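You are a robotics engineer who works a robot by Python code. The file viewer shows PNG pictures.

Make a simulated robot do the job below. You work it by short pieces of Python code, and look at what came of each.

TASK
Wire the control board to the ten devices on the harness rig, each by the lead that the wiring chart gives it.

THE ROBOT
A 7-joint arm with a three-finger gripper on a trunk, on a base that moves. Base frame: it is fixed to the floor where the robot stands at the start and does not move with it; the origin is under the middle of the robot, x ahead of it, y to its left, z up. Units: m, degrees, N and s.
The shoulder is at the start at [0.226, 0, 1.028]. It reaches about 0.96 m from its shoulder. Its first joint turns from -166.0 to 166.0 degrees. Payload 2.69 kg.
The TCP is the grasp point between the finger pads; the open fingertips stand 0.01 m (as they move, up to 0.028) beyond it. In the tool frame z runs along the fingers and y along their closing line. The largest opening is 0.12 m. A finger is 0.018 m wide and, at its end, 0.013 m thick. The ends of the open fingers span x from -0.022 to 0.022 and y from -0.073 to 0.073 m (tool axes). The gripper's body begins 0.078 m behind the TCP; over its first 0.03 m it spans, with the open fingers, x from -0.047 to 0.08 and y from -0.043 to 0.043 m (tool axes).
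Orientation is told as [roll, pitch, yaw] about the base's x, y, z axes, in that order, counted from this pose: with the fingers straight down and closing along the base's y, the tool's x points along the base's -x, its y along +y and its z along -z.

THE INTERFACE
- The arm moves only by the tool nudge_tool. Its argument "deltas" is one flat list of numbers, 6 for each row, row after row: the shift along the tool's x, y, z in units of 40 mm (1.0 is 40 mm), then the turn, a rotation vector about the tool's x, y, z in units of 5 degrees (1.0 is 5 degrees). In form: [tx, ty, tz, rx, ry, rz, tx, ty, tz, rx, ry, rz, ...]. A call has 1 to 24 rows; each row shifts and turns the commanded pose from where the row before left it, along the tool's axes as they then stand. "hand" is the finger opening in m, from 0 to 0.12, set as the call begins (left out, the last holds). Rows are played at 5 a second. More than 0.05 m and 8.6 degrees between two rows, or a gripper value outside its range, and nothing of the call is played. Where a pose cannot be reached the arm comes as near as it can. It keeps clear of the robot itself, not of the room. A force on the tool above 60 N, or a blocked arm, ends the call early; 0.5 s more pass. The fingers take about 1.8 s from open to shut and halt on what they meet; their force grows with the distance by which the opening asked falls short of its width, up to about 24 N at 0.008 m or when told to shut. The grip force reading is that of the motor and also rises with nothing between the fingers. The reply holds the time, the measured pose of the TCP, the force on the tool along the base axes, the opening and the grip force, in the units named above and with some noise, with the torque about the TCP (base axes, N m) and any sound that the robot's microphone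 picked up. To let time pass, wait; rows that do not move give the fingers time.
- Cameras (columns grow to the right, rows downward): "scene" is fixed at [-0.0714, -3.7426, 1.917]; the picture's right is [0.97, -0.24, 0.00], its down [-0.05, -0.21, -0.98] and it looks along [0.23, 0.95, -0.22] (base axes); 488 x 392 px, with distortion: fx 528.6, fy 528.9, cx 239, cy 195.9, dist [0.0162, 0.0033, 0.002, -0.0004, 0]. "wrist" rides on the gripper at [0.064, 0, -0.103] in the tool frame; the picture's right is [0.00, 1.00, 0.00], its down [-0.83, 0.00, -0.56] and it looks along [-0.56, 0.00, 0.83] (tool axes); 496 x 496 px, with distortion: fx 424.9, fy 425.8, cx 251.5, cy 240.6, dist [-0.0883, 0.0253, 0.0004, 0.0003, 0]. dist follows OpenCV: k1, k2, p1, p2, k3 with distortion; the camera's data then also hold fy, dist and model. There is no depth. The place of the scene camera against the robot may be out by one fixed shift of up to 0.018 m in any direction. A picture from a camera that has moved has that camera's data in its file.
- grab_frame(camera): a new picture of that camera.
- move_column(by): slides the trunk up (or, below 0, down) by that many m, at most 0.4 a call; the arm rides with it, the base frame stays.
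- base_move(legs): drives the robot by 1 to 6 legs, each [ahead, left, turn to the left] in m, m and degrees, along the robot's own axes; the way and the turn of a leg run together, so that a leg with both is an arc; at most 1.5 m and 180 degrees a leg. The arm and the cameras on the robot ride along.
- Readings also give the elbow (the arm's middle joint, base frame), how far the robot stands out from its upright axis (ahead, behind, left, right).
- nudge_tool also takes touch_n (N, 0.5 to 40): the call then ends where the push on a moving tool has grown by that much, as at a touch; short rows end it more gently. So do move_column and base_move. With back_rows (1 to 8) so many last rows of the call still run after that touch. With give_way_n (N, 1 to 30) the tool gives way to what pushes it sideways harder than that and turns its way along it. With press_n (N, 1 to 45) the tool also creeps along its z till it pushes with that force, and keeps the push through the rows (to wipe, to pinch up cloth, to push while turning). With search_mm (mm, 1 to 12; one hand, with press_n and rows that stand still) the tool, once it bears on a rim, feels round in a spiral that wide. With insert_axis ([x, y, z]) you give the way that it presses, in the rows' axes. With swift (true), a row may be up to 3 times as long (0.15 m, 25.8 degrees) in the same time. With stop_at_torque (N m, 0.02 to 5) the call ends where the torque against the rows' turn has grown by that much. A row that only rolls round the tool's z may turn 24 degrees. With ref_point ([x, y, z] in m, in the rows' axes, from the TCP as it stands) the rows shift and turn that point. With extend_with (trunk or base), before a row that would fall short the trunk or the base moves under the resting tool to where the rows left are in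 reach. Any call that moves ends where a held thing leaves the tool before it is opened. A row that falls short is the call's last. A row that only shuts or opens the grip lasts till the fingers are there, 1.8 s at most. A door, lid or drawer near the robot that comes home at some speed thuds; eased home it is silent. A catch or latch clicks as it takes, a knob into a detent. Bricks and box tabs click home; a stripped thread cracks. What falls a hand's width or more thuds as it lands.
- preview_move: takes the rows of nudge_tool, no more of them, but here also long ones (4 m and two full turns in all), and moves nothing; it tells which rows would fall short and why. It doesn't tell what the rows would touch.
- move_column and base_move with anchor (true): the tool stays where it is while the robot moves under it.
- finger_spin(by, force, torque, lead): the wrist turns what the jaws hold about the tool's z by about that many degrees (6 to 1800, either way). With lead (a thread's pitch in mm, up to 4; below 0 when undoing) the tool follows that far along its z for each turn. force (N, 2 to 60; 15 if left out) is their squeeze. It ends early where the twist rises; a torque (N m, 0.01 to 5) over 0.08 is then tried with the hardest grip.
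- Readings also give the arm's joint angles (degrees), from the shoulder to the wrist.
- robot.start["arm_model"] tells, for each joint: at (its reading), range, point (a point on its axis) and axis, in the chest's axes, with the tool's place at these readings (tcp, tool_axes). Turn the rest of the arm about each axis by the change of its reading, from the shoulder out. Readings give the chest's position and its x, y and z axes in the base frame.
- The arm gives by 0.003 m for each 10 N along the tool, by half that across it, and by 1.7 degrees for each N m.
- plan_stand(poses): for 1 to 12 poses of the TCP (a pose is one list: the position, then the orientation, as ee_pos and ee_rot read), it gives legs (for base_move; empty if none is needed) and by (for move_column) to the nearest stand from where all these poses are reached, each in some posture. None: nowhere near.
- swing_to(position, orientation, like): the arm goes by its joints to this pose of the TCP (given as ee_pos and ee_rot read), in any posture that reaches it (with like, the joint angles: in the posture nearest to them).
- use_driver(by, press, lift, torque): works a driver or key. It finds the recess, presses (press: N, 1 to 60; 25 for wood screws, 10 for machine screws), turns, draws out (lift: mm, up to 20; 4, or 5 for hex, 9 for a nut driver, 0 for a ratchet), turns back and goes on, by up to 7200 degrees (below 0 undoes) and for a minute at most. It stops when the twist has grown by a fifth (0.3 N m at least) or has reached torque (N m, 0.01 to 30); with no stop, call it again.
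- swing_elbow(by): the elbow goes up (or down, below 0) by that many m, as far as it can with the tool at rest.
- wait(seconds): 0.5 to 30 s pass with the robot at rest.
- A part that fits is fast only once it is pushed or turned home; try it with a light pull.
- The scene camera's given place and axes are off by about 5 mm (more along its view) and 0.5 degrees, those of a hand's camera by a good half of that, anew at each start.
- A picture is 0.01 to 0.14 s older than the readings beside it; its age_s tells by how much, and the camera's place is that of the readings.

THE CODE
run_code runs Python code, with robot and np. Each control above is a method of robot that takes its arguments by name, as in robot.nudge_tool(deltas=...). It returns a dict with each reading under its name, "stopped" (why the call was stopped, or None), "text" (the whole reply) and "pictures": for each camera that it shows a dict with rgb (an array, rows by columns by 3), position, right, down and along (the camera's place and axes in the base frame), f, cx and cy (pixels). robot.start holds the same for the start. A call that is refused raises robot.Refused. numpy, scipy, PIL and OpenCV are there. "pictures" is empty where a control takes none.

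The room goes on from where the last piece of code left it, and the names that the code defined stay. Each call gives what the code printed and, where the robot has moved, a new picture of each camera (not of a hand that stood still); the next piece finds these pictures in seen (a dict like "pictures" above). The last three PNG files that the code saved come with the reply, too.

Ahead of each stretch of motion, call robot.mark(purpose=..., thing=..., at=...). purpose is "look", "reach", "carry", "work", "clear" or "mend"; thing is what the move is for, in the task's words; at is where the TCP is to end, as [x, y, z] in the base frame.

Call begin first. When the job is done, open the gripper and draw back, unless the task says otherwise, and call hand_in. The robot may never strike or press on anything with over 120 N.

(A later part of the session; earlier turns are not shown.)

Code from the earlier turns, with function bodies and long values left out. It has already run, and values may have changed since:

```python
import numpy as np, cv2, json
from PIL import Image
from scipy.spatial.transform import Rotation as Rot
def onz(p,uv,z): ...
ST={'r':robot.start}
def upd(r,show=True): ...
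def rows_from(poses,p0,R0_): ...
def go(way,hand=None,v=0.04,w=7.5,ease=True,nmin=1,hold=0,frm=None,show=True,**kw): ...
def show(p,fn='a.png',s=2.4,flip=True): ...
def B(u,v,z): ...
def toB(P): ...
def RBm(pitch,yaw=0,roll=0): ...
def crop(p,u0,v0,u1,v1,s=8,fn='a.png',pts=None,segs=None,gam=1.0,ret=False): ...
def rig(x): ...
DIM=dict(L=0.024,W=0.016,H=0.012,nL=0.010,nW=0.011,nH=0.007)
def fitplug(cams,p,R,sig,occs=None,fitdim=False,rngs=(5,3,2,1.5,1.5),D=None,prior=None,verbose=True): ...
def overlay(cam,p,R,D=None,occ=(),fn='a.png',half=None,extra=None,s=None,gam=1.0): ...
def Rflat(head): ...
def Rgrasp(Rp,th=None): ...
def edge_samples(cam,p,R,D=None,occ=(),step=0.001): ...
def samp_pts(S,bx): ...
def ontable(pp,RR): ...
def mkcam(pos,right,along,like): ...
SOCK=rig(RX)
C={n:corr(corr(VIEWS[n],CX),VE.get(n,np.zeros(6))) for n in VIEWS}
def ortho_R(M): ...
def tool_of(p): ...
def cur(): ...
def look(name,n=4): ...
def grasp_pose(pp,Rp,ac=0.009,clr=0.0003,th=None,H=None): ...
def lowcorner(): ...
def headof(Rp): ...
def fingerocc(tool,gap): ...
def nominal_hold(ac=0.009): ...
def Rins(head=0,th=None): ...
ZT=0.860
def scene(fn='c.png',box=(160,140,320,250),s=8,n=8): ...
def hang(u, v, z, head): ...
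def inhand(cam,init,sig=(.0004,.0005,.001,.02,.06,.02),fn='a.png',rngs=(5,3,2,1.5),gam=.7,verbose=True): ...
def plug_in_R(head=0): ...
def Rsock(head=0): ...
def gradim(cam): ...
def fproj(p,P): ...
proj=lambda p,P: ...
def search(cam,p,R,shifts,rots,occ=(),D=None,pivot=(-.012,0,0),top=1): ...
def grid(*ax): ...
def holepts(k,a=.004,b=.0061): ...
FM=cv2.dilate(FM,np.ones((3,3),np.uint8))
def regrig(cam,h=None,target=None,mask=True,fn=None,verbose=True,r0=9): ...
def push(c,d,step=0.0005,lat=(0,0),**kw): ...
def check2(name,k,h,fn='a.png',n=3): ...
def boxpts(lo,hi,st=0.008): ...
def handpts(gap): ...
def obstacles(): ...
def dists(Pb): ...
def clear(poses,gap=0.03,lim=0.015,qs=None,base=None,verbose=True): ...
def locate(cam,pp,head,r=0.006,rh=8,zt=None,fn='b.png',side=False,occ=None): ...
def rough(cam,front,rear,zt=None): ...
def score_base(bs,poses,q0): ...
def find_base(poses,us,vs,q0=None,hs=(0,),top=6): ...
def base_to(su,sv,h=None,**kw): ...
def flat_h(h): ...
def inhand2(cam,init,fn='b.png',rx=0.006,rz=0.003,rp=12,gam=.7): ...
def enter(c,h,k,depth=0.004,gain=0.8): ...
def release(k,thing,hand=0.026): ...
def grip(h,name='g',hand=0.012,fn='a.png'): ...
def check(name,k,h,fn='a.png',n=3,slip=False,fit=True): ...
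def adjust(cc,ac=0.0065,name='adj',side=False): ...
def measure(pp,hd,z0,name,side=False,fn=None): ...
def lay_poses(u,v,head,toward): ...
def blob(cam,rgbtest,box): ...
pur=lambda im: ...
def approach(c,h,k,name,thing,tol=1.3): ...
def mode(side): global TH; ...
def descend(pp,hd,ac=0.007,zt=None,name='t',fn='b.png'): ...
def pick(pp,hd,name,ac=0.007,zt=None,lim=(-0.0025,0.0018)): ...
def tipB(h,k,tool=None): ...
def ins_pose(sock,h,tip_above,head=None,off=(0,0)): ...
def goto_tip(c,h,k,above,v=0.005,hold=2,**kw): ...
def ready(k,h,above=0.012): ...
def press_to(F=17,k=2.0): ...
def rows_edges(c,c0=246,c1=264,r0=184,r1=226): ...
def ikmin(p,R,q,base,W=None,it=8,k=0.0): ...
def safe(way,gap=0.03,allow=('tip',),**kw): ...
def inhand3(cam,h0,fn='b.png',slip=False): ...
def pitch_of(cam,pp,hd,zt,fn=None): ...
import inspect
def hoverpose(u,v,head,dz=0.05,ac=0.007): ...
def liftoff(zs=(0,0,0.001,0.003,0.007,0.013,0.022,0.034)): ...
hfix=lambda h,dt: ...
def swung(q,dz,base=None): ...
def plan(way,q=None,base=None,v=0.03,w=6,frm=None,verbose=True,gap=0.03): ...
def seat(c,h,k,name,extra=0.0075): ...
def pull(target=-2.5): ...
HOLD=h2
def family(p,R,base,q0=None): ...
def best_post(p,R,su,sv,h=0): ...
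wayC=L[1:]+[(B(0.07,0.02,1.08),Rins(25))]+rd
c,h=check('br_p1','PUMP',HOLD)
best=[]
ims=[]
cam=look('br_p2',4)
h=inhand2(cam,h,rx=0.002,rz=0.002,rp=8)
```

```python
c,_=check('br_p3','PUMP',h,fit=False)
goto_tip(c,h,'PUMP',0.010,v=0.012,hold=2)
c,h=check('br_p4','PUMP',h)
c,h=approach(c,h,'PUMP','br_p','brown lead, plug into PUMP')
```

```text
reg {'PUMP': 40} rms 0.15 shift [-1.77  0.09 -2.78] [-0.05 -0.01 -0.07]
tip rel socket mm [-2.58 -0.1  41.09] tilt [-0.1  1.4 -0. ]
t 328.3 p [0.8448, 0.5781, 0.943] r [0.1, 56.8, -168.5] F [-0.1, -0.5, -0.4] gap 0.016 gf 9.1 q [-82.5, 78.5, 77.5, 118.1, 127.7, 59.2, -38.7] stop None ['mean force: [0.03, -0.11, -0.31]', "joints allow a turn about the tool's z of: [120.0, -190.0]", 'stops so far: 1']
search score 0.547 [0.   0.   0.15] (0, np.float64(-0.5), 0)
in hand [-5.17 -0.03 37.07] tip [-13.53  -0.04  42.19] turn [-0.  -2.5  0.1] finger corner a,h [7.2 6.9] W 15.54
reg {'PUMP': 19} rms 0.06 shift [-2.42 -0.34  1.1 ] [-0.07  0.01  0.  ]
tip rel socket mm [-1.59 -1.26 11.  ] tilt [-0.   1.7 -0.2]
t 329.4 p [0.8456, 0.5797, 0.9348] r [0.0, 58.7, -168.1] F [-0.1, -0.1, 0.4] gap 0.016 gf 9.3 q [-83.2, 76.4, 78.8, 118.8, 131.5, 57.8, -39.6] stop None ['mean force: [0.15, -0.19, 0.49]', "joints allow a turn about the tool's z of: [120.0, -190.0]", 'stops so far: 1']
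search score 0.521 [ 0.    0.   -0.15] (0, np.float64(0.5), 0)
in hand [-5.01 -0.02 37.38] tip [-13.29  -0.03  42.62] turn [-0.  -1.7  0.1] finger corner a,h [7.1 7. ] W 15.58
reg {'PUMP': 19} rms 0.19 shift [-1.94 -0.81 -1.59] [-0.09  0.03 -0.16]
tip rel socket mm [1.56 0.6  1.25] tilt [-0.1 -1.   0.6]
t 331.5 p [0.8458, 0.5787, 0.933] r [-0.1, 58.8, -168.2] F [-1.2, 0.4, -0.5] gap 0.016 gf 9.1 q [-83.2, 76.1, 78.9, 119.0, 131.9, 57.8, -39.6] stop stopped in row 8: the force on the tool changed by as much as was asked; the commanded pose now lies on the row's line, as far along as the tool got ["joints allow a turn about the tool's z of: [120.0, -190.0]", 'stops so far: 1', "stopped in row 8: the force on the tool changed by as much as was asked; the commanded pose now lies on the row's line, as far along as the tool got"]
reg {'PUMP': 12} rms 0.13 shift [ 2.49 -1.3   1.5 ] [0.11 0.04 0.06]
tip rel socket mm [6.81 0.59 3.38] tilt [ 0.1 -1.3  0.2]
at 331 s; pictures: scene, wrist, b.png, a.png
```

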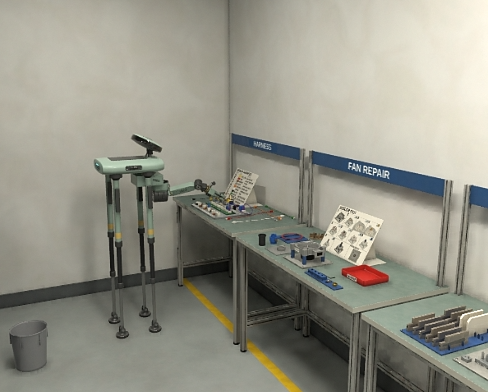

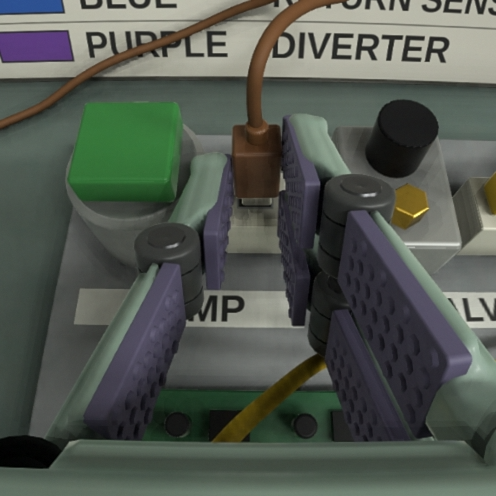

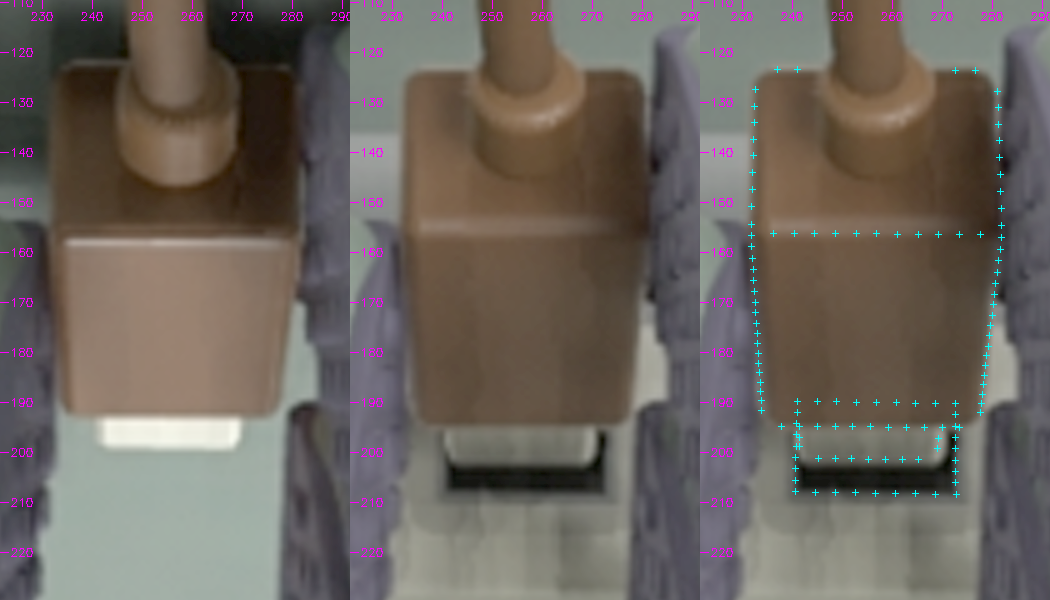

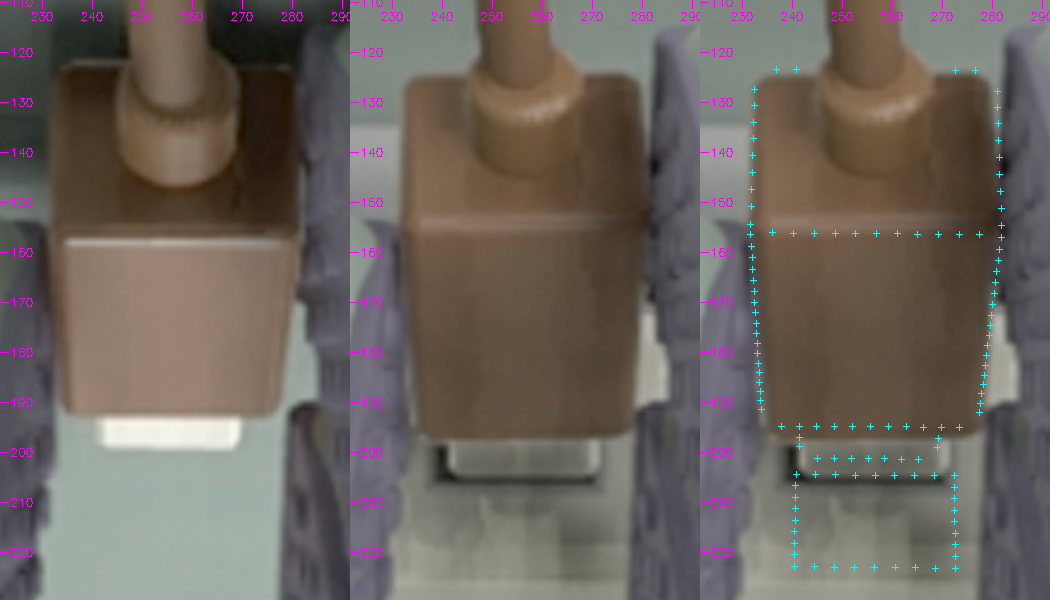

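```python
cc_=dict(tool=cur())
r=push(cc_,0.016,step=0.001,lat=(-0.001,0.0006),touch_n=22,hand=round(DIM['W']-0.008,4));snapped='snap' in r['text']
cam=look('br_ps',2);crop(cam,170,90,340,270,6,'a.png',gam=.7);print(snapped,r['moment'])
```

```text
t 334.9 p [0.8429, 0.5784, 0.9243] r [-0.5, 60.0, -168.5] F [1.4, 0.9, 10.3] gap 0.016 gf 23.4 q [-84.1, 74.4, 80.0, 119.8, 134.3, 56.8, -39.7] stop None ["joints allow a turn about the tool's z of: [120.0, -180.0]", 'heard: snap', 'stops so far: 1']
True [0.14, -0.33, -0.03]
at 335 s; pictures: scene, wrist, a.png
```

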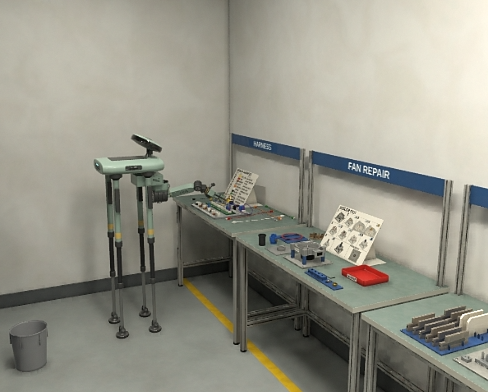

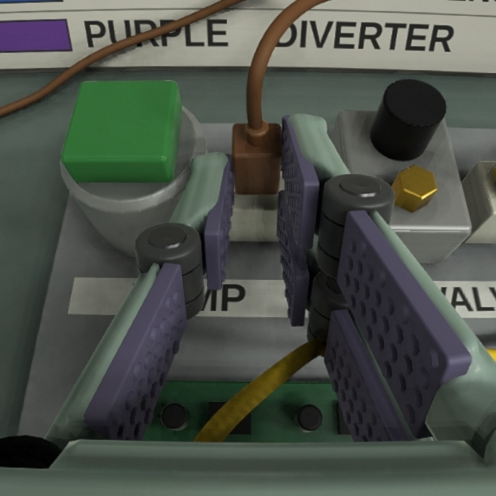

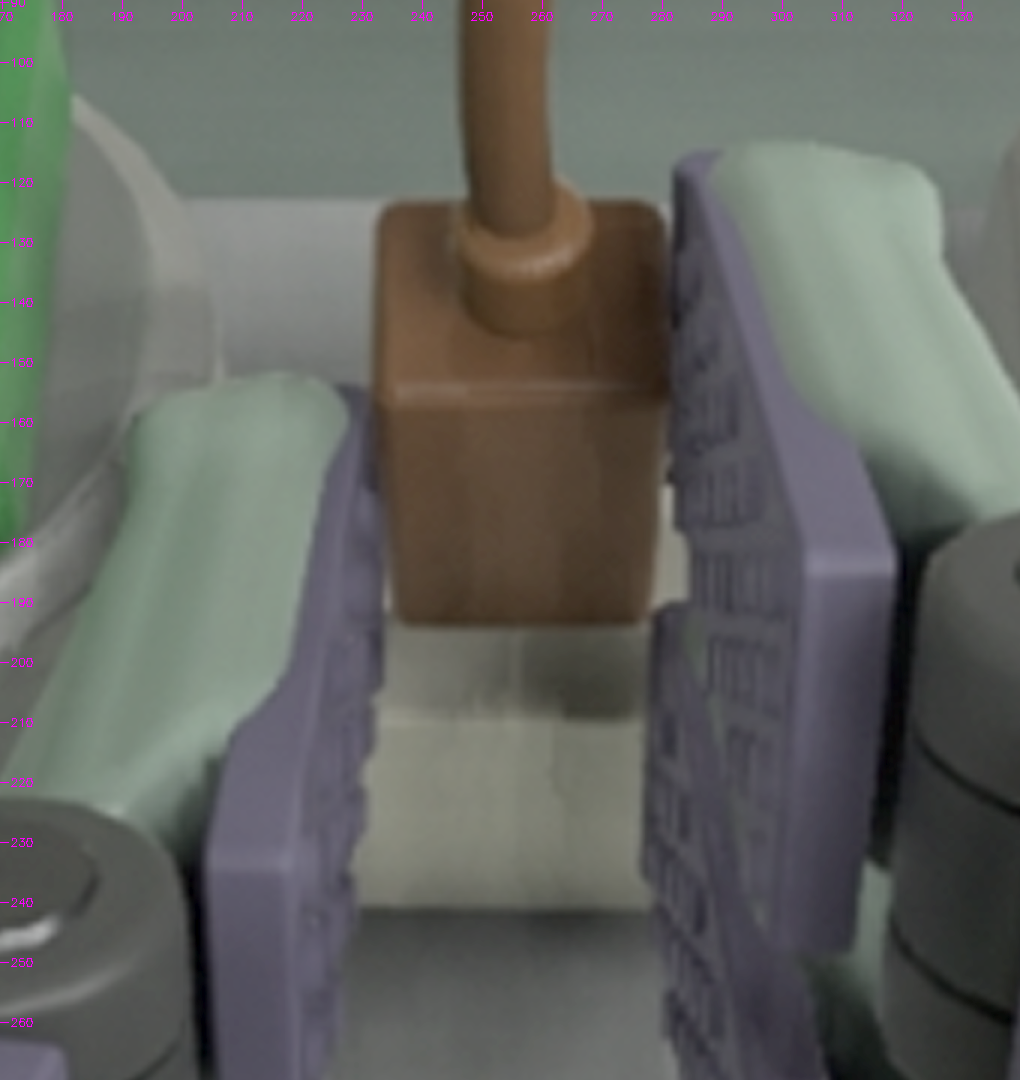

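```python
press_to(16);ok=pull()
cam=look('br_pp',2);crop(cam,170,90,340,270,6,'a.png',gam=.7)
sc=scene(box=(190,185,240,215),s=24,n=12)
```

```text
down 2.8 mm -> 15.0 N, sank 1.1 mm []
 up 6.2 mm -> 4.9 N []
 up 3.8 mm -> -1.4 N []
pull: rose 1.4 mm holds True
at 338 s; pictures: scene, wrist, a.png, c.png
```

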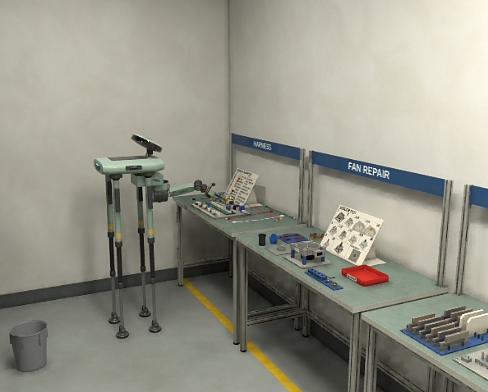

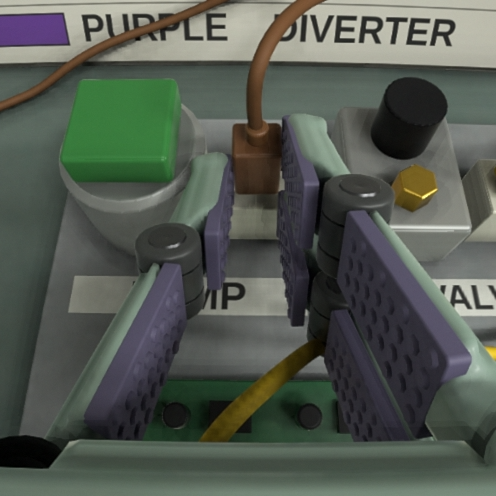

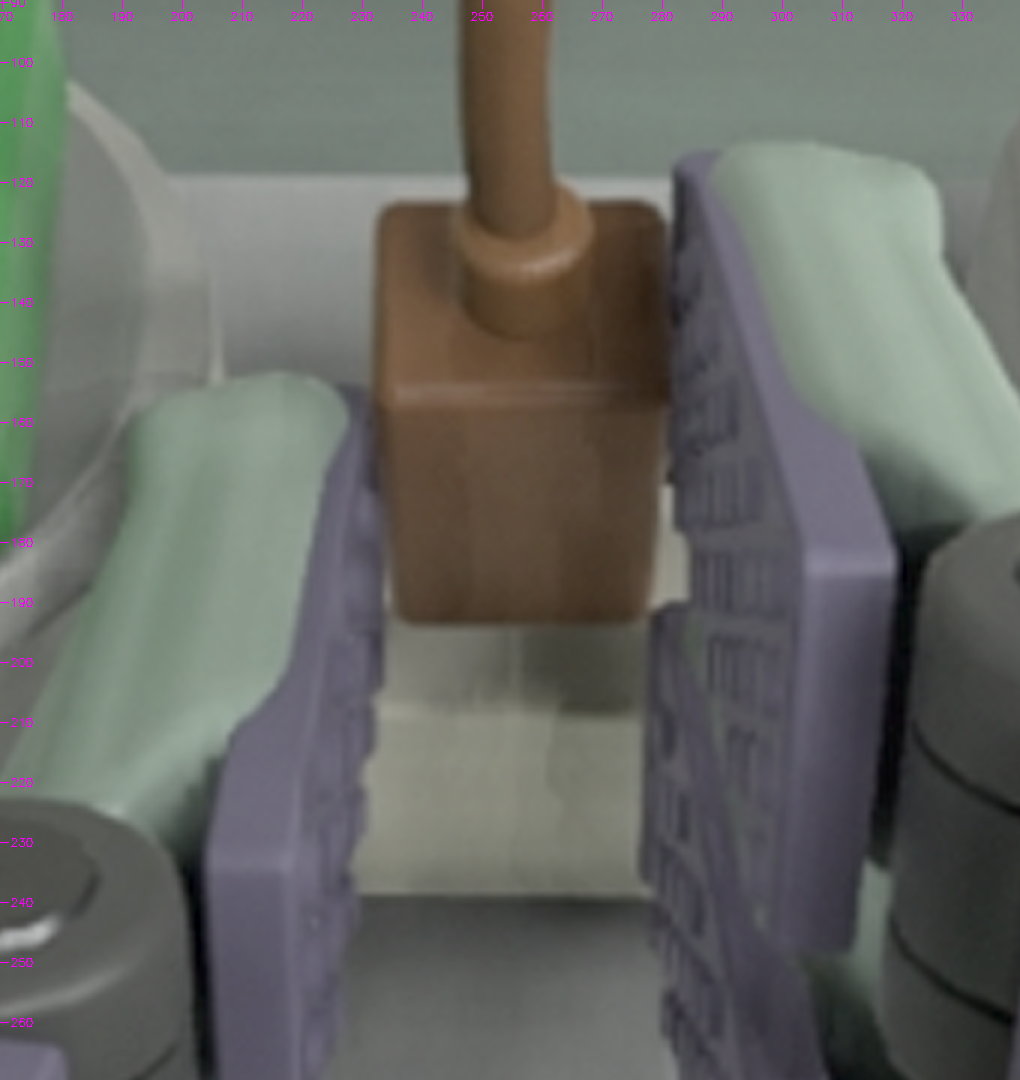

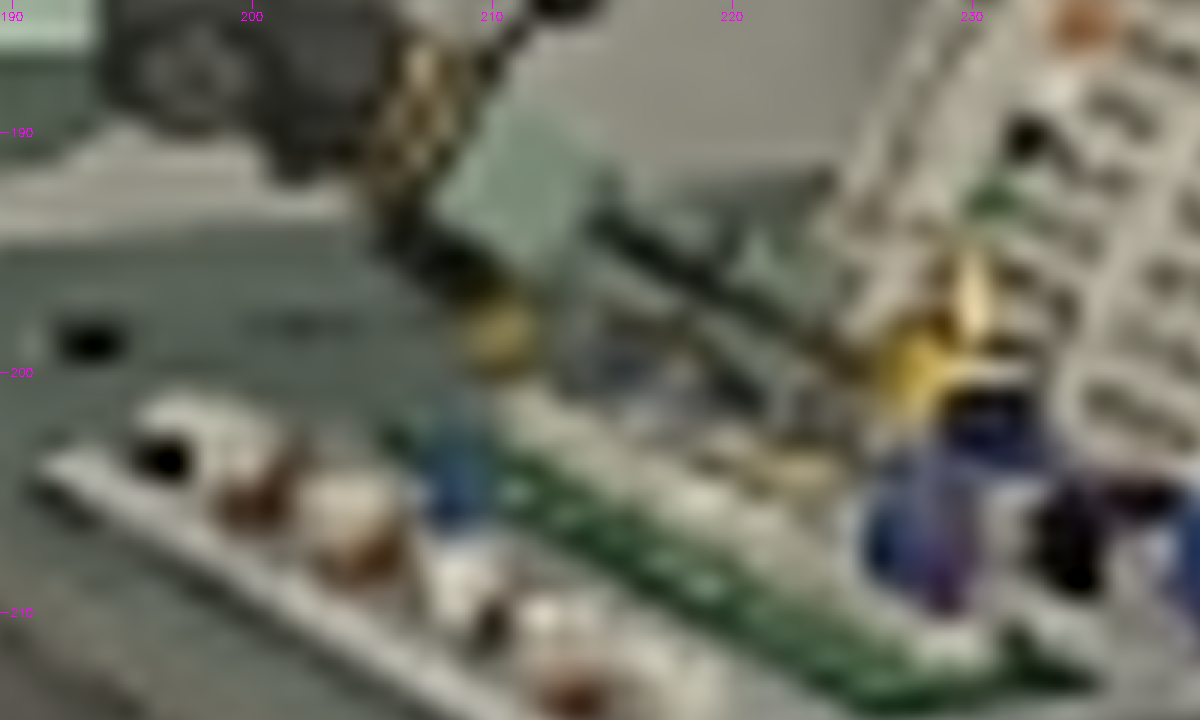

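```python
TH=33;p,R=cur();back=(p-R[:,2]*0.03+[0,0,0.03],R)
hv=hoverpose(0.118,0.198,108,0.065)
way=[(B(0.05,0.03,1.04),RBm(40,170)),(B(0.10,0.13,1.04),RBm(-10,125)),hv]
if safe([back]+way,gap=0.021):
    release('PUMP','brown lead at PUMP',hand=0.021)
    go([back],v=0.02)
    robot.mark(purpose='reach',thing='brown lead, free plug for X3',at=list(hv[0]-[0,0,0.065]))
    go(way,hand=0.03,hold=1)
    cam=look('br2_h',3);show(cam,flip=False)
```

```text
plan: err 0.023 margin 4 elbow z 0.95 elbow by body z 1.11 [-32. 104. 106.  22. 104. 100.  87.] rows 23 near {('dev PUMP', 'tip'): (-4.9, 0), ('dev GAS', 'tip'): (8.8, 0)}
NOT SAFE would fall short: row 14 (row 14: the arm is stretched; short by 0.015 m and 6.0 degrees; no clear posture reaches the last pose from here; it does with the base 0.1 m ahead and 0.0 to the left; it does with the tool turned by [6.0, -11.0, -8.0] degrees about the base axes; with extend_with the robot looks for a place from which the rows are in reach) {}
at 338 s; pictures: scene, wrist
```

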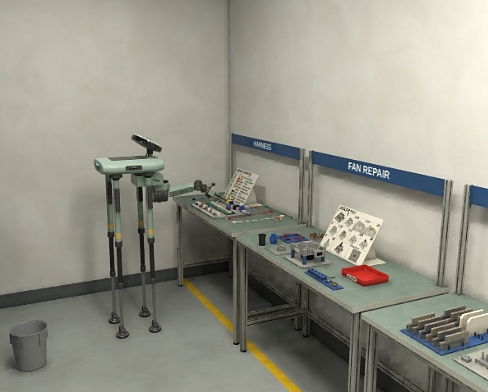

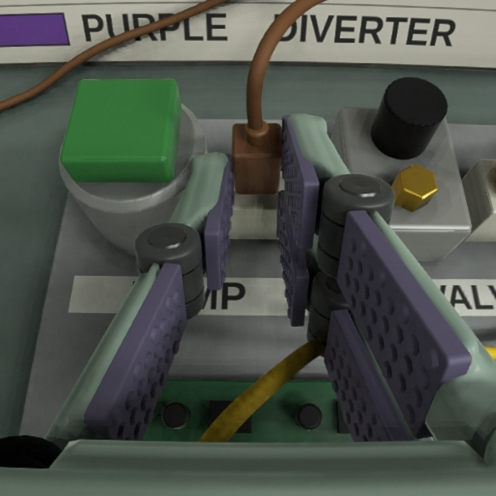

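```python
way=[(B(0.05,0.03,1.03),RBm(45,172)),(B(0.085,0.15,1.04),RBm(12,135))]
if safe([back]+way,gap=0.021):
    release('PUMP','brown lead at PUMP',hand=0.021)
    go([back],v=0.02)
    robot.mark(purpose='reach',thing='brown lead, free plug for X3',at=list(hv[0]-[0,0,0.065]))
    go(way,hand=0.03,hold=1)
    cam=look('br2_h',3);show(cam,flip=False)
```

```text
plan: err 0.000 margin 9 elbow z 0.95 elbow by body z 1.10 [-46. 108.  78.  21.  83. 106.  65.] rows 14 near {('dev PUMP', 'tip'): (-4.8, 0), ('dev GAS', 'tip'): (8.8, 0)}
t 339.5 p [0.8451, 0.5777, 0.9258] r [0.3, 58.9, -168.1] F [-2.8, -1.5, 4.8] gap 0.021 gf 0.0 q [-83.7, 74.9, 79.5, 119.2, 132.6, 57.3, -39.2] stop None ['mean force: [-1.63, -0.34, 0.38]', "joints allow a turn about the tool's z of: [120.0, -180.0]", 'stops so far: 1']
t 340.8 p [0.8188, 0.574, 0.9688] r [-0.4, 58.5, -168.4] F [0.5, -0.9, 0.1] gap 0.021 gf 0.0 q [-85.8, 78.5, 74.8, 122.8, 126.6, 61.2, -39.2] stop None ["joints allow a turn about the tool's z of: [110.0, -190.0]", 'stops so far: 1']
t 344.0 p [0.8153, 0.7403, 1.0391] r [-0.1, 12.1, 146.5] F [0.4, 0.7, 0.5] gap 0.03 gf 0.0 q [-49.1, 107.0, 76.2, 27.4, 82.9, 105.8, 61.3] stop None ["joints allow a turn about the tool's z of: [110.0, -230.0]", 'stops so far: 1']
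at 344 s; pictures: scene, wrist, a.png
```

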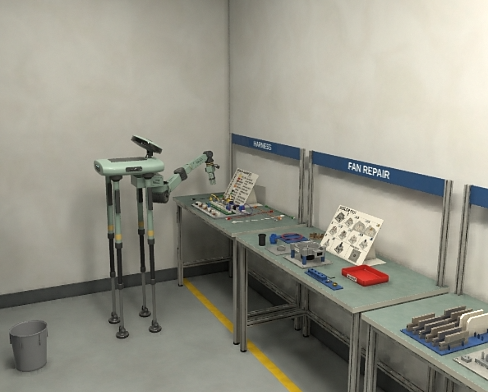

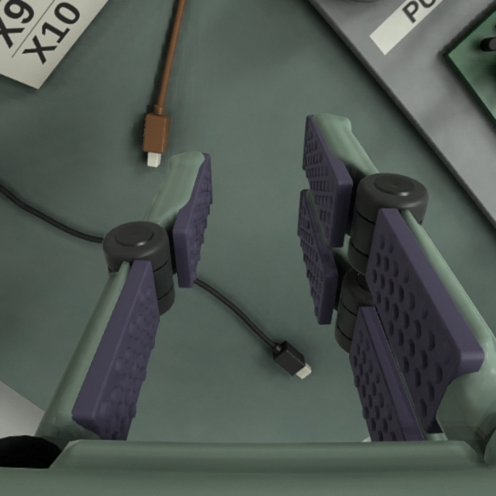

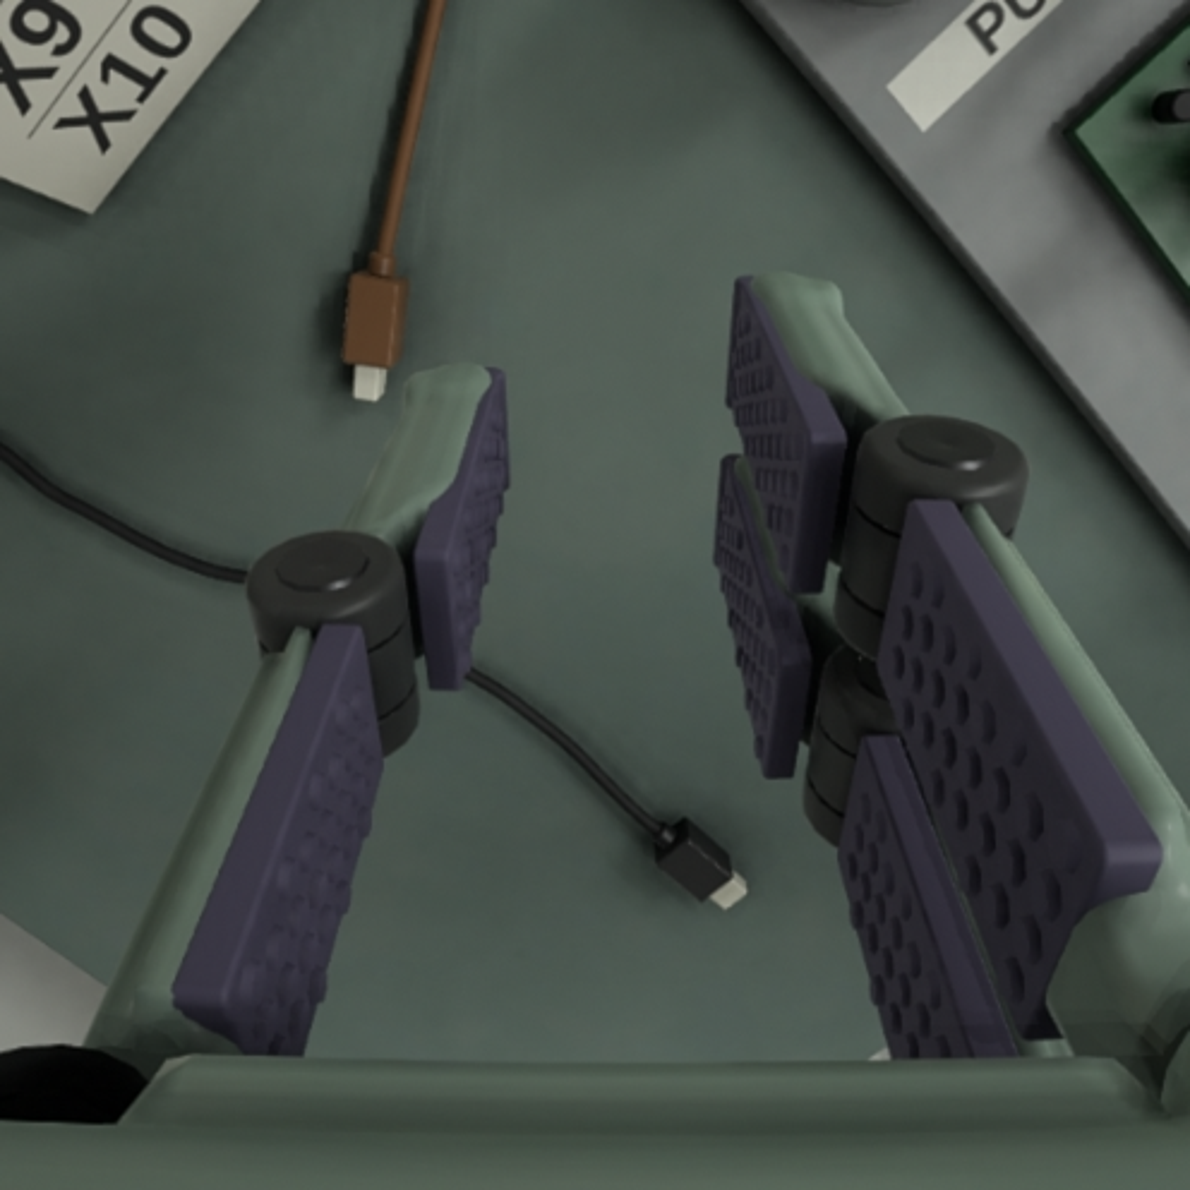

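```python
p0,h0_=rough(cam,(154,152),(157,115));print(toB(p0),h0_)
mode(False);pa,ha=locate(cam,p0,h0_,r=.005,rh=8,fn='a.png')
mode(True);pb,hb=locate(cam,p0,h0_,r=.005,rh=8,fn='b.png');mode(False)
pK,hK=rough(cam,(299,368),(279,347));pK,hK=locate(cam,pK,hK,r=.005,rh=10,fn='c.png')
```

```text
[0.1251 0.2012 0.871 ] 126.38913394793352
search score 0.451 [0.0175 0.0175 0.    ] (0, 0, np.float64(-0.5))
fit n 118 rms 0.22 d [ 0.12  0.29 -0.  ] [-0.   0.   1.4] sd [0.11 0.11 0.1 ] [0.1 0.1 0.8] {}
plug at [0.1247 0.201  0.8665] heading 127.3
search score 0.468 [-0.5567 -0.0013  0.    ] (0, 0, np.float64(-0.5))
fit n 129 rms 0.27 d [ 0.19 -0.17 -0.  ] [ 0.  -0.  -0.6] sd [0.11 0.11 0.1 ] [0.1 0.1 0.7] {}
plug at [0.1257 0.2011 0.8677] heading 125.3
search score 0.596 [ 1.1697 -2.2579  0.    ] (0, 0, np.float64(5.0))
fit n 153 rms 0.24 d [-0.1   0.16 -0.01] [-0.  0. -0.] sd [0.15 0.1  0.1 ] [0.1 0.1 0.5] {}
plug at [-0.0725  0.2516  0.8665] heading 179.4
at 344 s; pictures: a.png, b.png, c.png
```

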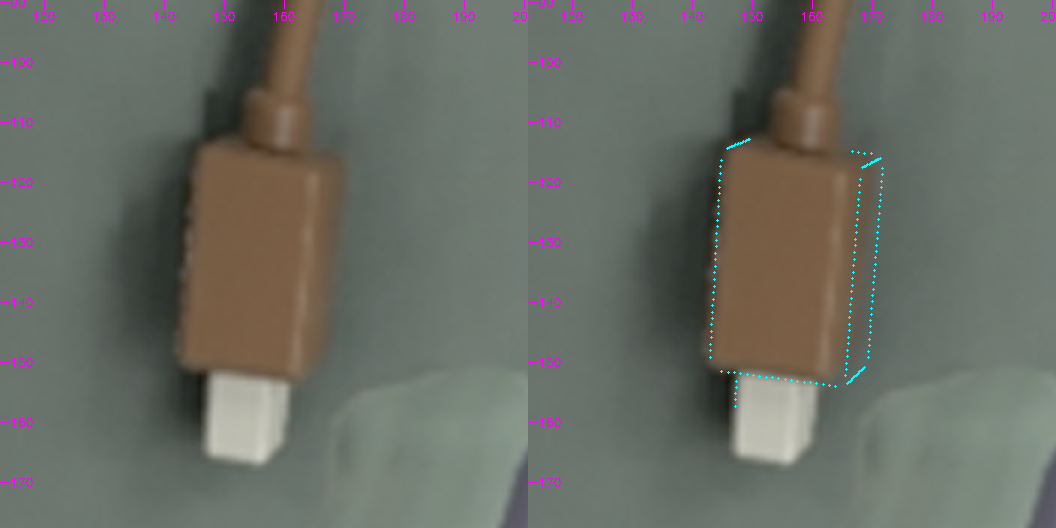

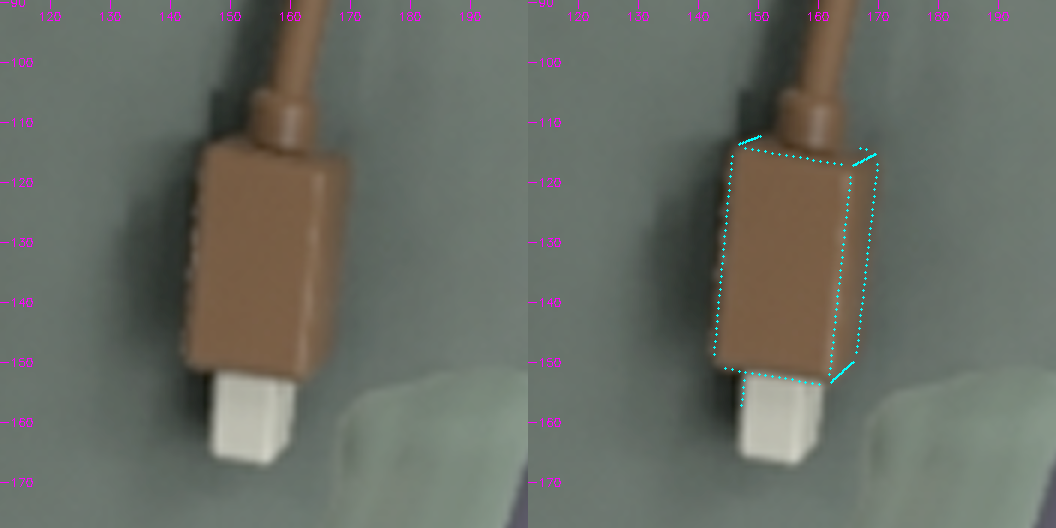

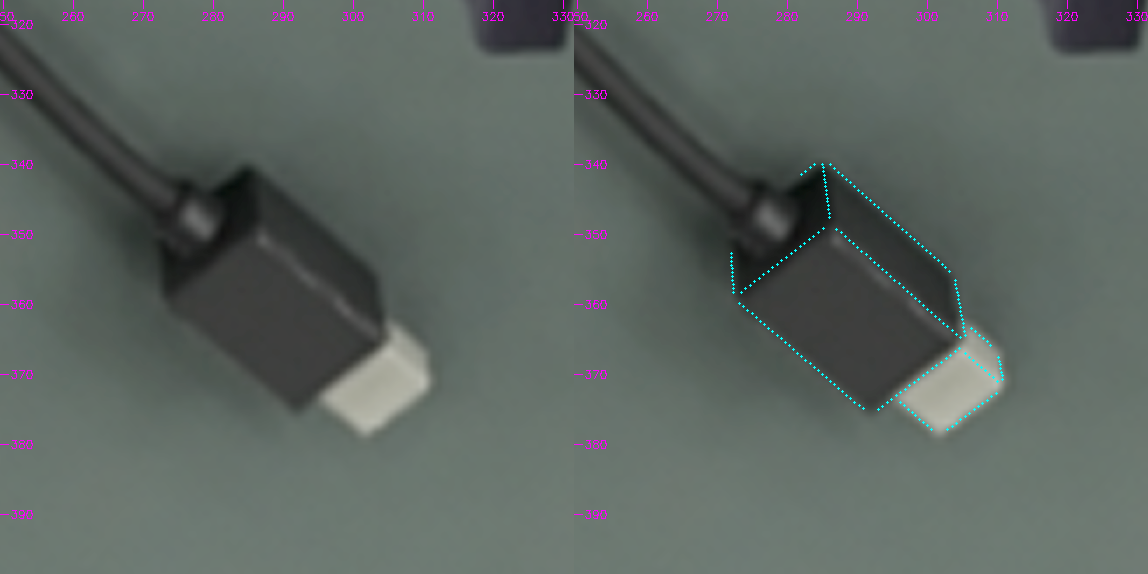

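```python
mode(True);ST['head']=90;hS=nominal_hold(.007)
pp,hd=pb,hb
PO={'free':hoverpose(*toB(pp)[:2],hd,0),'freeh':hoverpose(*toB(pp)[:2],hd,0.05),'X3':ins_pose('X3',hS,-.009),'X3h':ins_pose('X3',hS,.12)}
print(clear([PO['X3']],gap=.014,lim=.009,verbose=False),clear([PO['free']],gap=.028,lim=.009,verbose=False))
mode(False);ST['head']=0;TH=33
PO.update(black=hoverpose(*toB(pK)[:2],hK,0),blackh=hoverpose(*toB(pK)[:2],hK,0.05))
print(list(PO))
for su in (-0.44,-0.48,-0.52):
    for sv in (-0.15,-0.08,0.0,0.08):
        print(su,sv,[int(best_post(*P,su,sv)[0]) for P in PO.values()])
mode(True);ST['head']=90
```

```text
{('socket X3', 'tip'): (3.2, 0), ('socket X4', 'tip'): (2.1, 0)} {('bench', 'tip'): (-0.0, 0), ('chart', 'camera'): (3.4, 0)}
['free', 'freeh', 'X3', 'X3h', 'black', 'blackh']
-0.44 -0.15 [12, 9, 0, -99, 8, 3]
-0.44 -0.08 [11, 8, 0, -99, 5, 1]
-0.44 0.0 [9, 6, 0, -99, 4, 0]
-0.44 0.08 [8, 5, 0, -99, 9, 4]
-0.48 -0.15 [-99, -99, 1, -99, 6, 2]
-0.48 -0.08 [7, -99, 0, -99, 7, 2]
-0.48 0.0 [6, 3, 0, -99, 6, 3]
-0.48 0.08 [4, 1, 1, -99, 7, 3]
-0.52 -0.15 [-99, -99, 3, -99, -99, -99]
-0.52 -0.08 [-99, -99, 2, -99, 5, 1]
-0.52 0.0 [-99, -99, 2, -99, 7, 2]
-0.52 0.08 [-99, -99, 3, -99, 7, 2]
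at 344 s; pictures: none, as the robot has not moved
```

```python
def mind(pose,gap,names=None):
    nm,hp=handpts(gap);Pb=toB(pose[0]+hp@pose[1].T);out={}
    for n,d in dists(Pb):
        if d.min()<0.025 and n not in('bench','plate'): out[n]=(str(nm[d.argmin()]),round(float(d.min())*1e3,1))
    return out
for th in (36,38,40):
    TH=th
    for dh in (0,-5,-10): print(th,dh,mind(hoverpose(*toB(pp)[:2],hd+dh,0),.028))
mode(True);ST['head']=-90;hS=nominal_hold(.007)
print(mind(ins_pose('X3',hS,-.009),.014))
PO['X3']=ins_pose('X3',hS,-.009);PO['X3h']=ins_pose('X3',hS,.1);PO['free']=hoverpose(*toB(pp)[:2],hd-5,0);PO['freeh']=hoverpose(*toB(pp)[:2],hd-5,0.05)
for su in (-0.42,-0.45):
    for sv in (-0.2,-0.15,-0.1):
        print(su,sv,[int(best_post(*P,su,sv)[0]) for P in PO.values()])
```

```text
36 0 {'chart': ('camera', 9.1)}
36 -5 {'chart': ('camera', 17.6)}
36 -10 {}
38 0 {'chart': ('camera', 6.2)}
38 -5 {'chart': ('camera', 14.9)}
38 -10 {'chart': ('camera', 24.1)}
40 0 {'chart': ('camera', 3.4)}
40 -5 {'chart': ('camera', 12.1)}
40 -10 {'chart': ('camera', 21.5)}
{'plug X1': ('finger', 8.4), 'socket X2': ('tip', 2.1), 'socket X3': ('tip', 3.2)}
-0.42 -0.2 [15, 11, 25, 22, 8, 5]
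-0.42 -0.15 [12, 9, 25, 25, 6, 1]
-0.42 -0.1 [10, 7, 25, 25, 5, 0]
-0.45 -0.2 [15, 13, 25, 22, 5, 2]
-0.45 -0.15 [14, 11, 25, 25, 7, 4]
-0.45 -0.1 [12, 10, 25, 25, 6, 3]
at 344 s; pictures: none, as the robot has not moved
```

```python
TH=39;hv=hoverpose(*toB(pp)[:2],hd-5,0.025)
robot.mark(purpose='reach',thing='brown lead, free plug for X3',at=list(hv[0]-[0,0,0.025]))
base_to(-0.45,-0.18)
way=[(hv[0]+[0,0,0.035],hv[1]),hv]
if safe(way,gap=.028):
    go(way,hand=0.028,v=0.025,w=6,hold=1)
    cam=look('br2_h2',3);show(cam)
    pp,hd=locate(cam,pp,hd,r=.010,rh=6);pitch_of(cam,pp,hd,ZT)
```

```text
t 345.4 p [0.8723, 0.7702, 1.0397] r [-0.1, 12.1, 146.4] F [-0.6, -0.2, -0.1] gap 0.03 gf 0.0 q [-49.1, 107.0, 76.2, 27.5, 82.9, 105.8, 61.3] stop None ['stops so far: 1']
shoulder [-0.4493 -0.1831  1.028 ]
plan: err 0.000 margin 6 elbow z 1.09 elbow by body z 0.00 [-37. 101. 104.  36. 108. 108.  68.] rows 12 near {}
t 348.2 p [0.862, 0.7829, 0.9192] r [0.1, -39.1, 131.6] F [0.3, 0.8, 0.5] gap 0.0276 gf 0.1 q [-38.9, 101.3, 104.1, 39.1, 107.3, 108.3, 66.5] stop None ["joints allow a turn about the tool's z of: [100.0, -240.0]", 'stops so far: 1']
search score 0.437 [-0.0268  0.2849  0.    ] (0, 0, np.float64(1.5))
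fit n 103 rms 0.33 d [-0.09  0.08  0.  ] [ 0.  -0.   0.1] sd [0.2  0.05 0.1 ] [0.1 0.1 0.3] {}
plug at [0.1252 0.2006 0.8677] heading 126.9
search score 0.436 [ 0.5  -0.01  0.  ] (0, np.float64(-1.0), 0)
fit n 117 rms 0.30 d [-0.16 -0.    0.07] [0.  0.3 0.1] sd [0.23 0.05 0.14] [0.2 0.5 0.3] {}
tail up -0.7
at 348 s; pictures: scene, wrist, a.png, b.png
```

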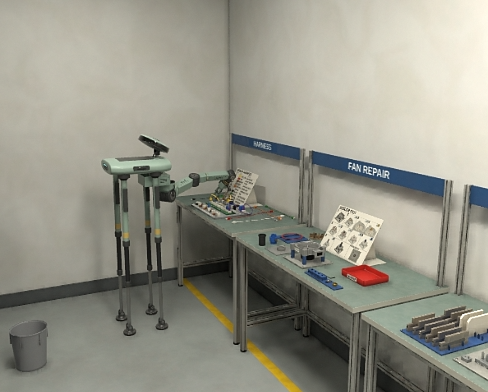

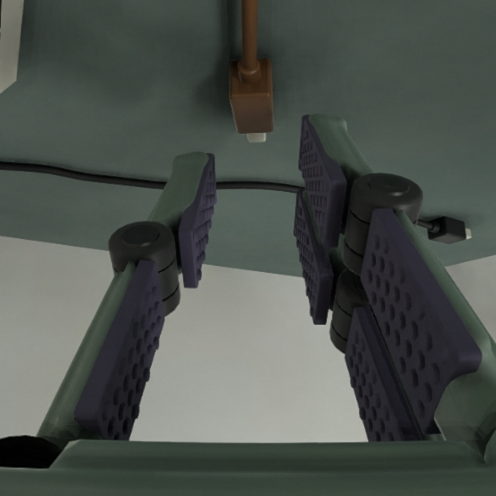

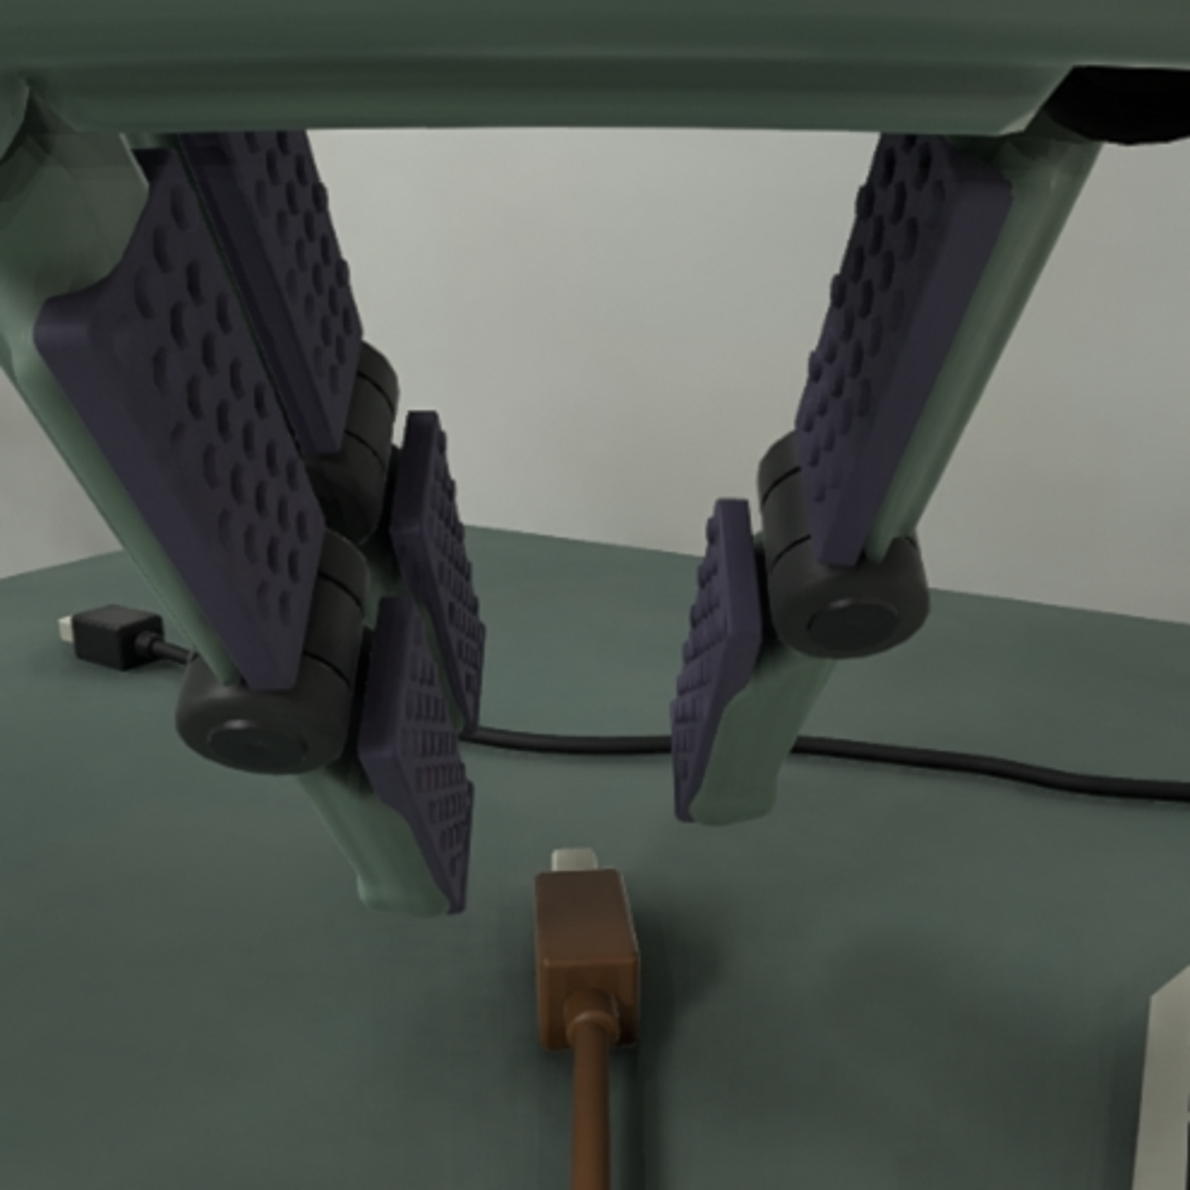

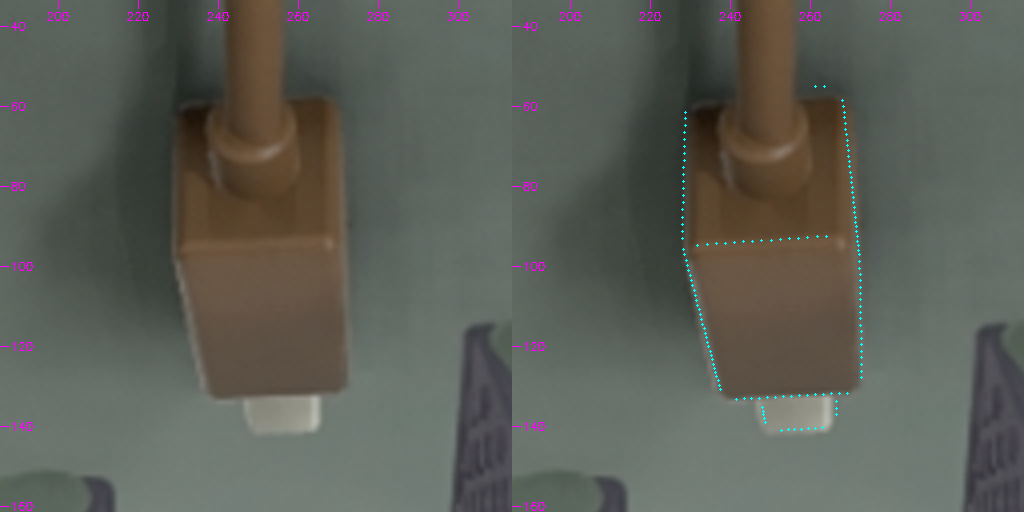

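```python
ST['dh']=0
def descend(pp,hd,ac=0.007,zt=None,name='t',fn='b.png'):
    zt=ZT if zt is None else zt;H=DIM['H'];dh=ST.get('dh',0)
    def GR(pp,hd):
        q=np.array([pp[0],pp[1],zt+H/2])+0.017*(Rflat(hd+dh)[:,0]-Rflat(hd)[:,0]);return grasp_pose(q,Rflat(hd+dh),ac=ac,clr=0)
    G,Rt=GR(pp,hd);p,R=cur()
    if np.linalg.norm((G-p)[:2])>0.012:
        go([(G+[0,0,0.022],Rt)],v=0.015,w=5,hold=1);cam=look(name+'h',2);pp,hd=locate(cam,pp,hd,r=.005,rh=5,zt=zt,fn=None)
        G,Rt=GR(pp,hd);p,R=cur()
    dz=p[2]-G[2]
    n=max(2,int(np.ceil((dz-.003)/.005)));zs=list(np.linspace(dz,.003,n+1)[1:])+list(np.arange(.002,-.0055,-.001))
    rv=Rot.from_matrix(R.T@Rt).as_rotvec();ps=[]
    for i,z in enumerate(zs):
        s=min(1,(i+1)/max(1,n*.6));xy=p+(G-p)*s;ps.append((np.array([xy[0],xy[1],G[2]+z]),R@Rot.from_rotvec(rv*s).as_matrix()))
    r=upd(robot.nudge_tool(deltas=rows_from(ps,p,R),touch_n=3));lc=lowcorner();print('corner',lc)
    ST['touched']=bool(r['stopped']) and abs(lc[2]-zt)<.0028;ST['pp']=(pp,hd)
    return measure(pp,hd,lc[2]-0.0003 if ST['touched'] else zt,name,fn=fn)
ST['dh']=-4
HOLD=pick(pp,hd,'br2',ac=0.007,lim=(-0.0014,0.001));ST['dh']=0
if HOLD is not None:
    robot.mark(purpose='carry',thing='brown lead, plug for X3',at=list(ins_pose('X3',HOLD,0.012)[0]))
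    liftoff();cam=look('br2_lift',2);h2=inhand3(cam,HOLD,fn='c.png')
```

```text
t 351.1 p [0.8664, 0.7805, 0.8966] r [0.0, -39.0, 134.4] F [-0.2, 0.3, 0.0] gap 0.0276 gf 0.0 q [-36.5, 98.9, 104.9, 34.8, 107.7, 107.6, 65.0] stop stopped in row 12: the force on the tool changed by as much as was asked; the commanded pose now lies on the row's line, as far along as the tool got ["joints allow a turn about the tool's z of: [100.0, -240.0]", 'stops so far: 1', "stopped in row 12: the force on the tool changed by as much as was asked; the commanded pose now lies on the row's line, as far along as the tool got"]
corner [0.1297 0.1688 0.8598]
search score 0.436 [ 1.1 -1.3  0. ] (0, 0, np.float64(-1.0))
fit n 100 rms 0.21 d [-1.17 -0.07 -0.  ] [-0.  -0.  -0.8] sd [0.29 0.04 0.1 ] [0.1 0.1 0.3] {}
plug at [0.1266 0.2016 0.8672] heading 125.1
finger corner a,lat,h [4.9 1.  8.5]
t 351.8 p [0.8648, 0.7842, 0.8957] r [0.0, -39.0, 134.4] F [0.0, -0.5, 1.0] gap 0.0276 gf 0.1 q [-36.5, 98.8, 105.0, 34.2, 107.7, 107.4, 65.4] stop None ["joints allow a turn about the tool's z of: [100.0, -240.0]", 'stops so far: 1']
search score 0.418 [ 1.1 -1.3  0. ] (0, 0, np.float64(-1.0))
fit n 102 rms 0.26 d [-0.84 -0.02 -0.03] [-0.  -0.  -0.7] sd [0.27 0.04 0.1 ] [0.1 0.1 0.3] {}
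plug at [0.1264 0.2018 0.8675] heading 125.1
finger corner a,lat,h [ 7.1 -0.4  8.6]
t 352.6 p [0.8648, 0.784, 0.8957] r [0.0, -39.0, 134.4] F [0.0, -0.2, -0.1] gap 0.0143 gf 10.4 q [-36.5, 98.8, 105.0, 34.2, 107.7, 107.4, 65.4] stop None ['mean force: [0.3, 0.06, 0.02]', "joints allow a turn about the tool's z of: [100.0, -240.0]", 'stops so far: 1']
search score 0.449 [0.  0.  0.6] (0, np.float64(2.0), 0)
in hand [-3.53  0.01 39.33] tip [-10.89   0.01  45.8 ] turn [-0.   2.3 -0. ] finger corner a,h [7.1 7.9] W 13.68
t 354.6 p [0.8646, 0.7825, 0.9291] r [-0.1, -38.9, 134.5] F [0.7, 0.2, 0.0] gap 0.0143 gf 9.9 q [-35.5, 101.3, 104.8, 32.1, 107.3, 109.1, 68.0] stop None ["joints allow a turn about the tool's z of: [100.0, -240.0]", 'stops so far: 1']
search score 0.501 [ 0.  0. -0.] (0, np.float64(0.0), 0)
in hand [-3.51  0.02 39.33] tip [-10.85   0.02  45.82] turn [ 0.   2.5 -0. ] finger corner a,h [7.1 7.9] W 13.81
at 355 s; pictures: scene, wrist, b.png, a.png, c.png
```

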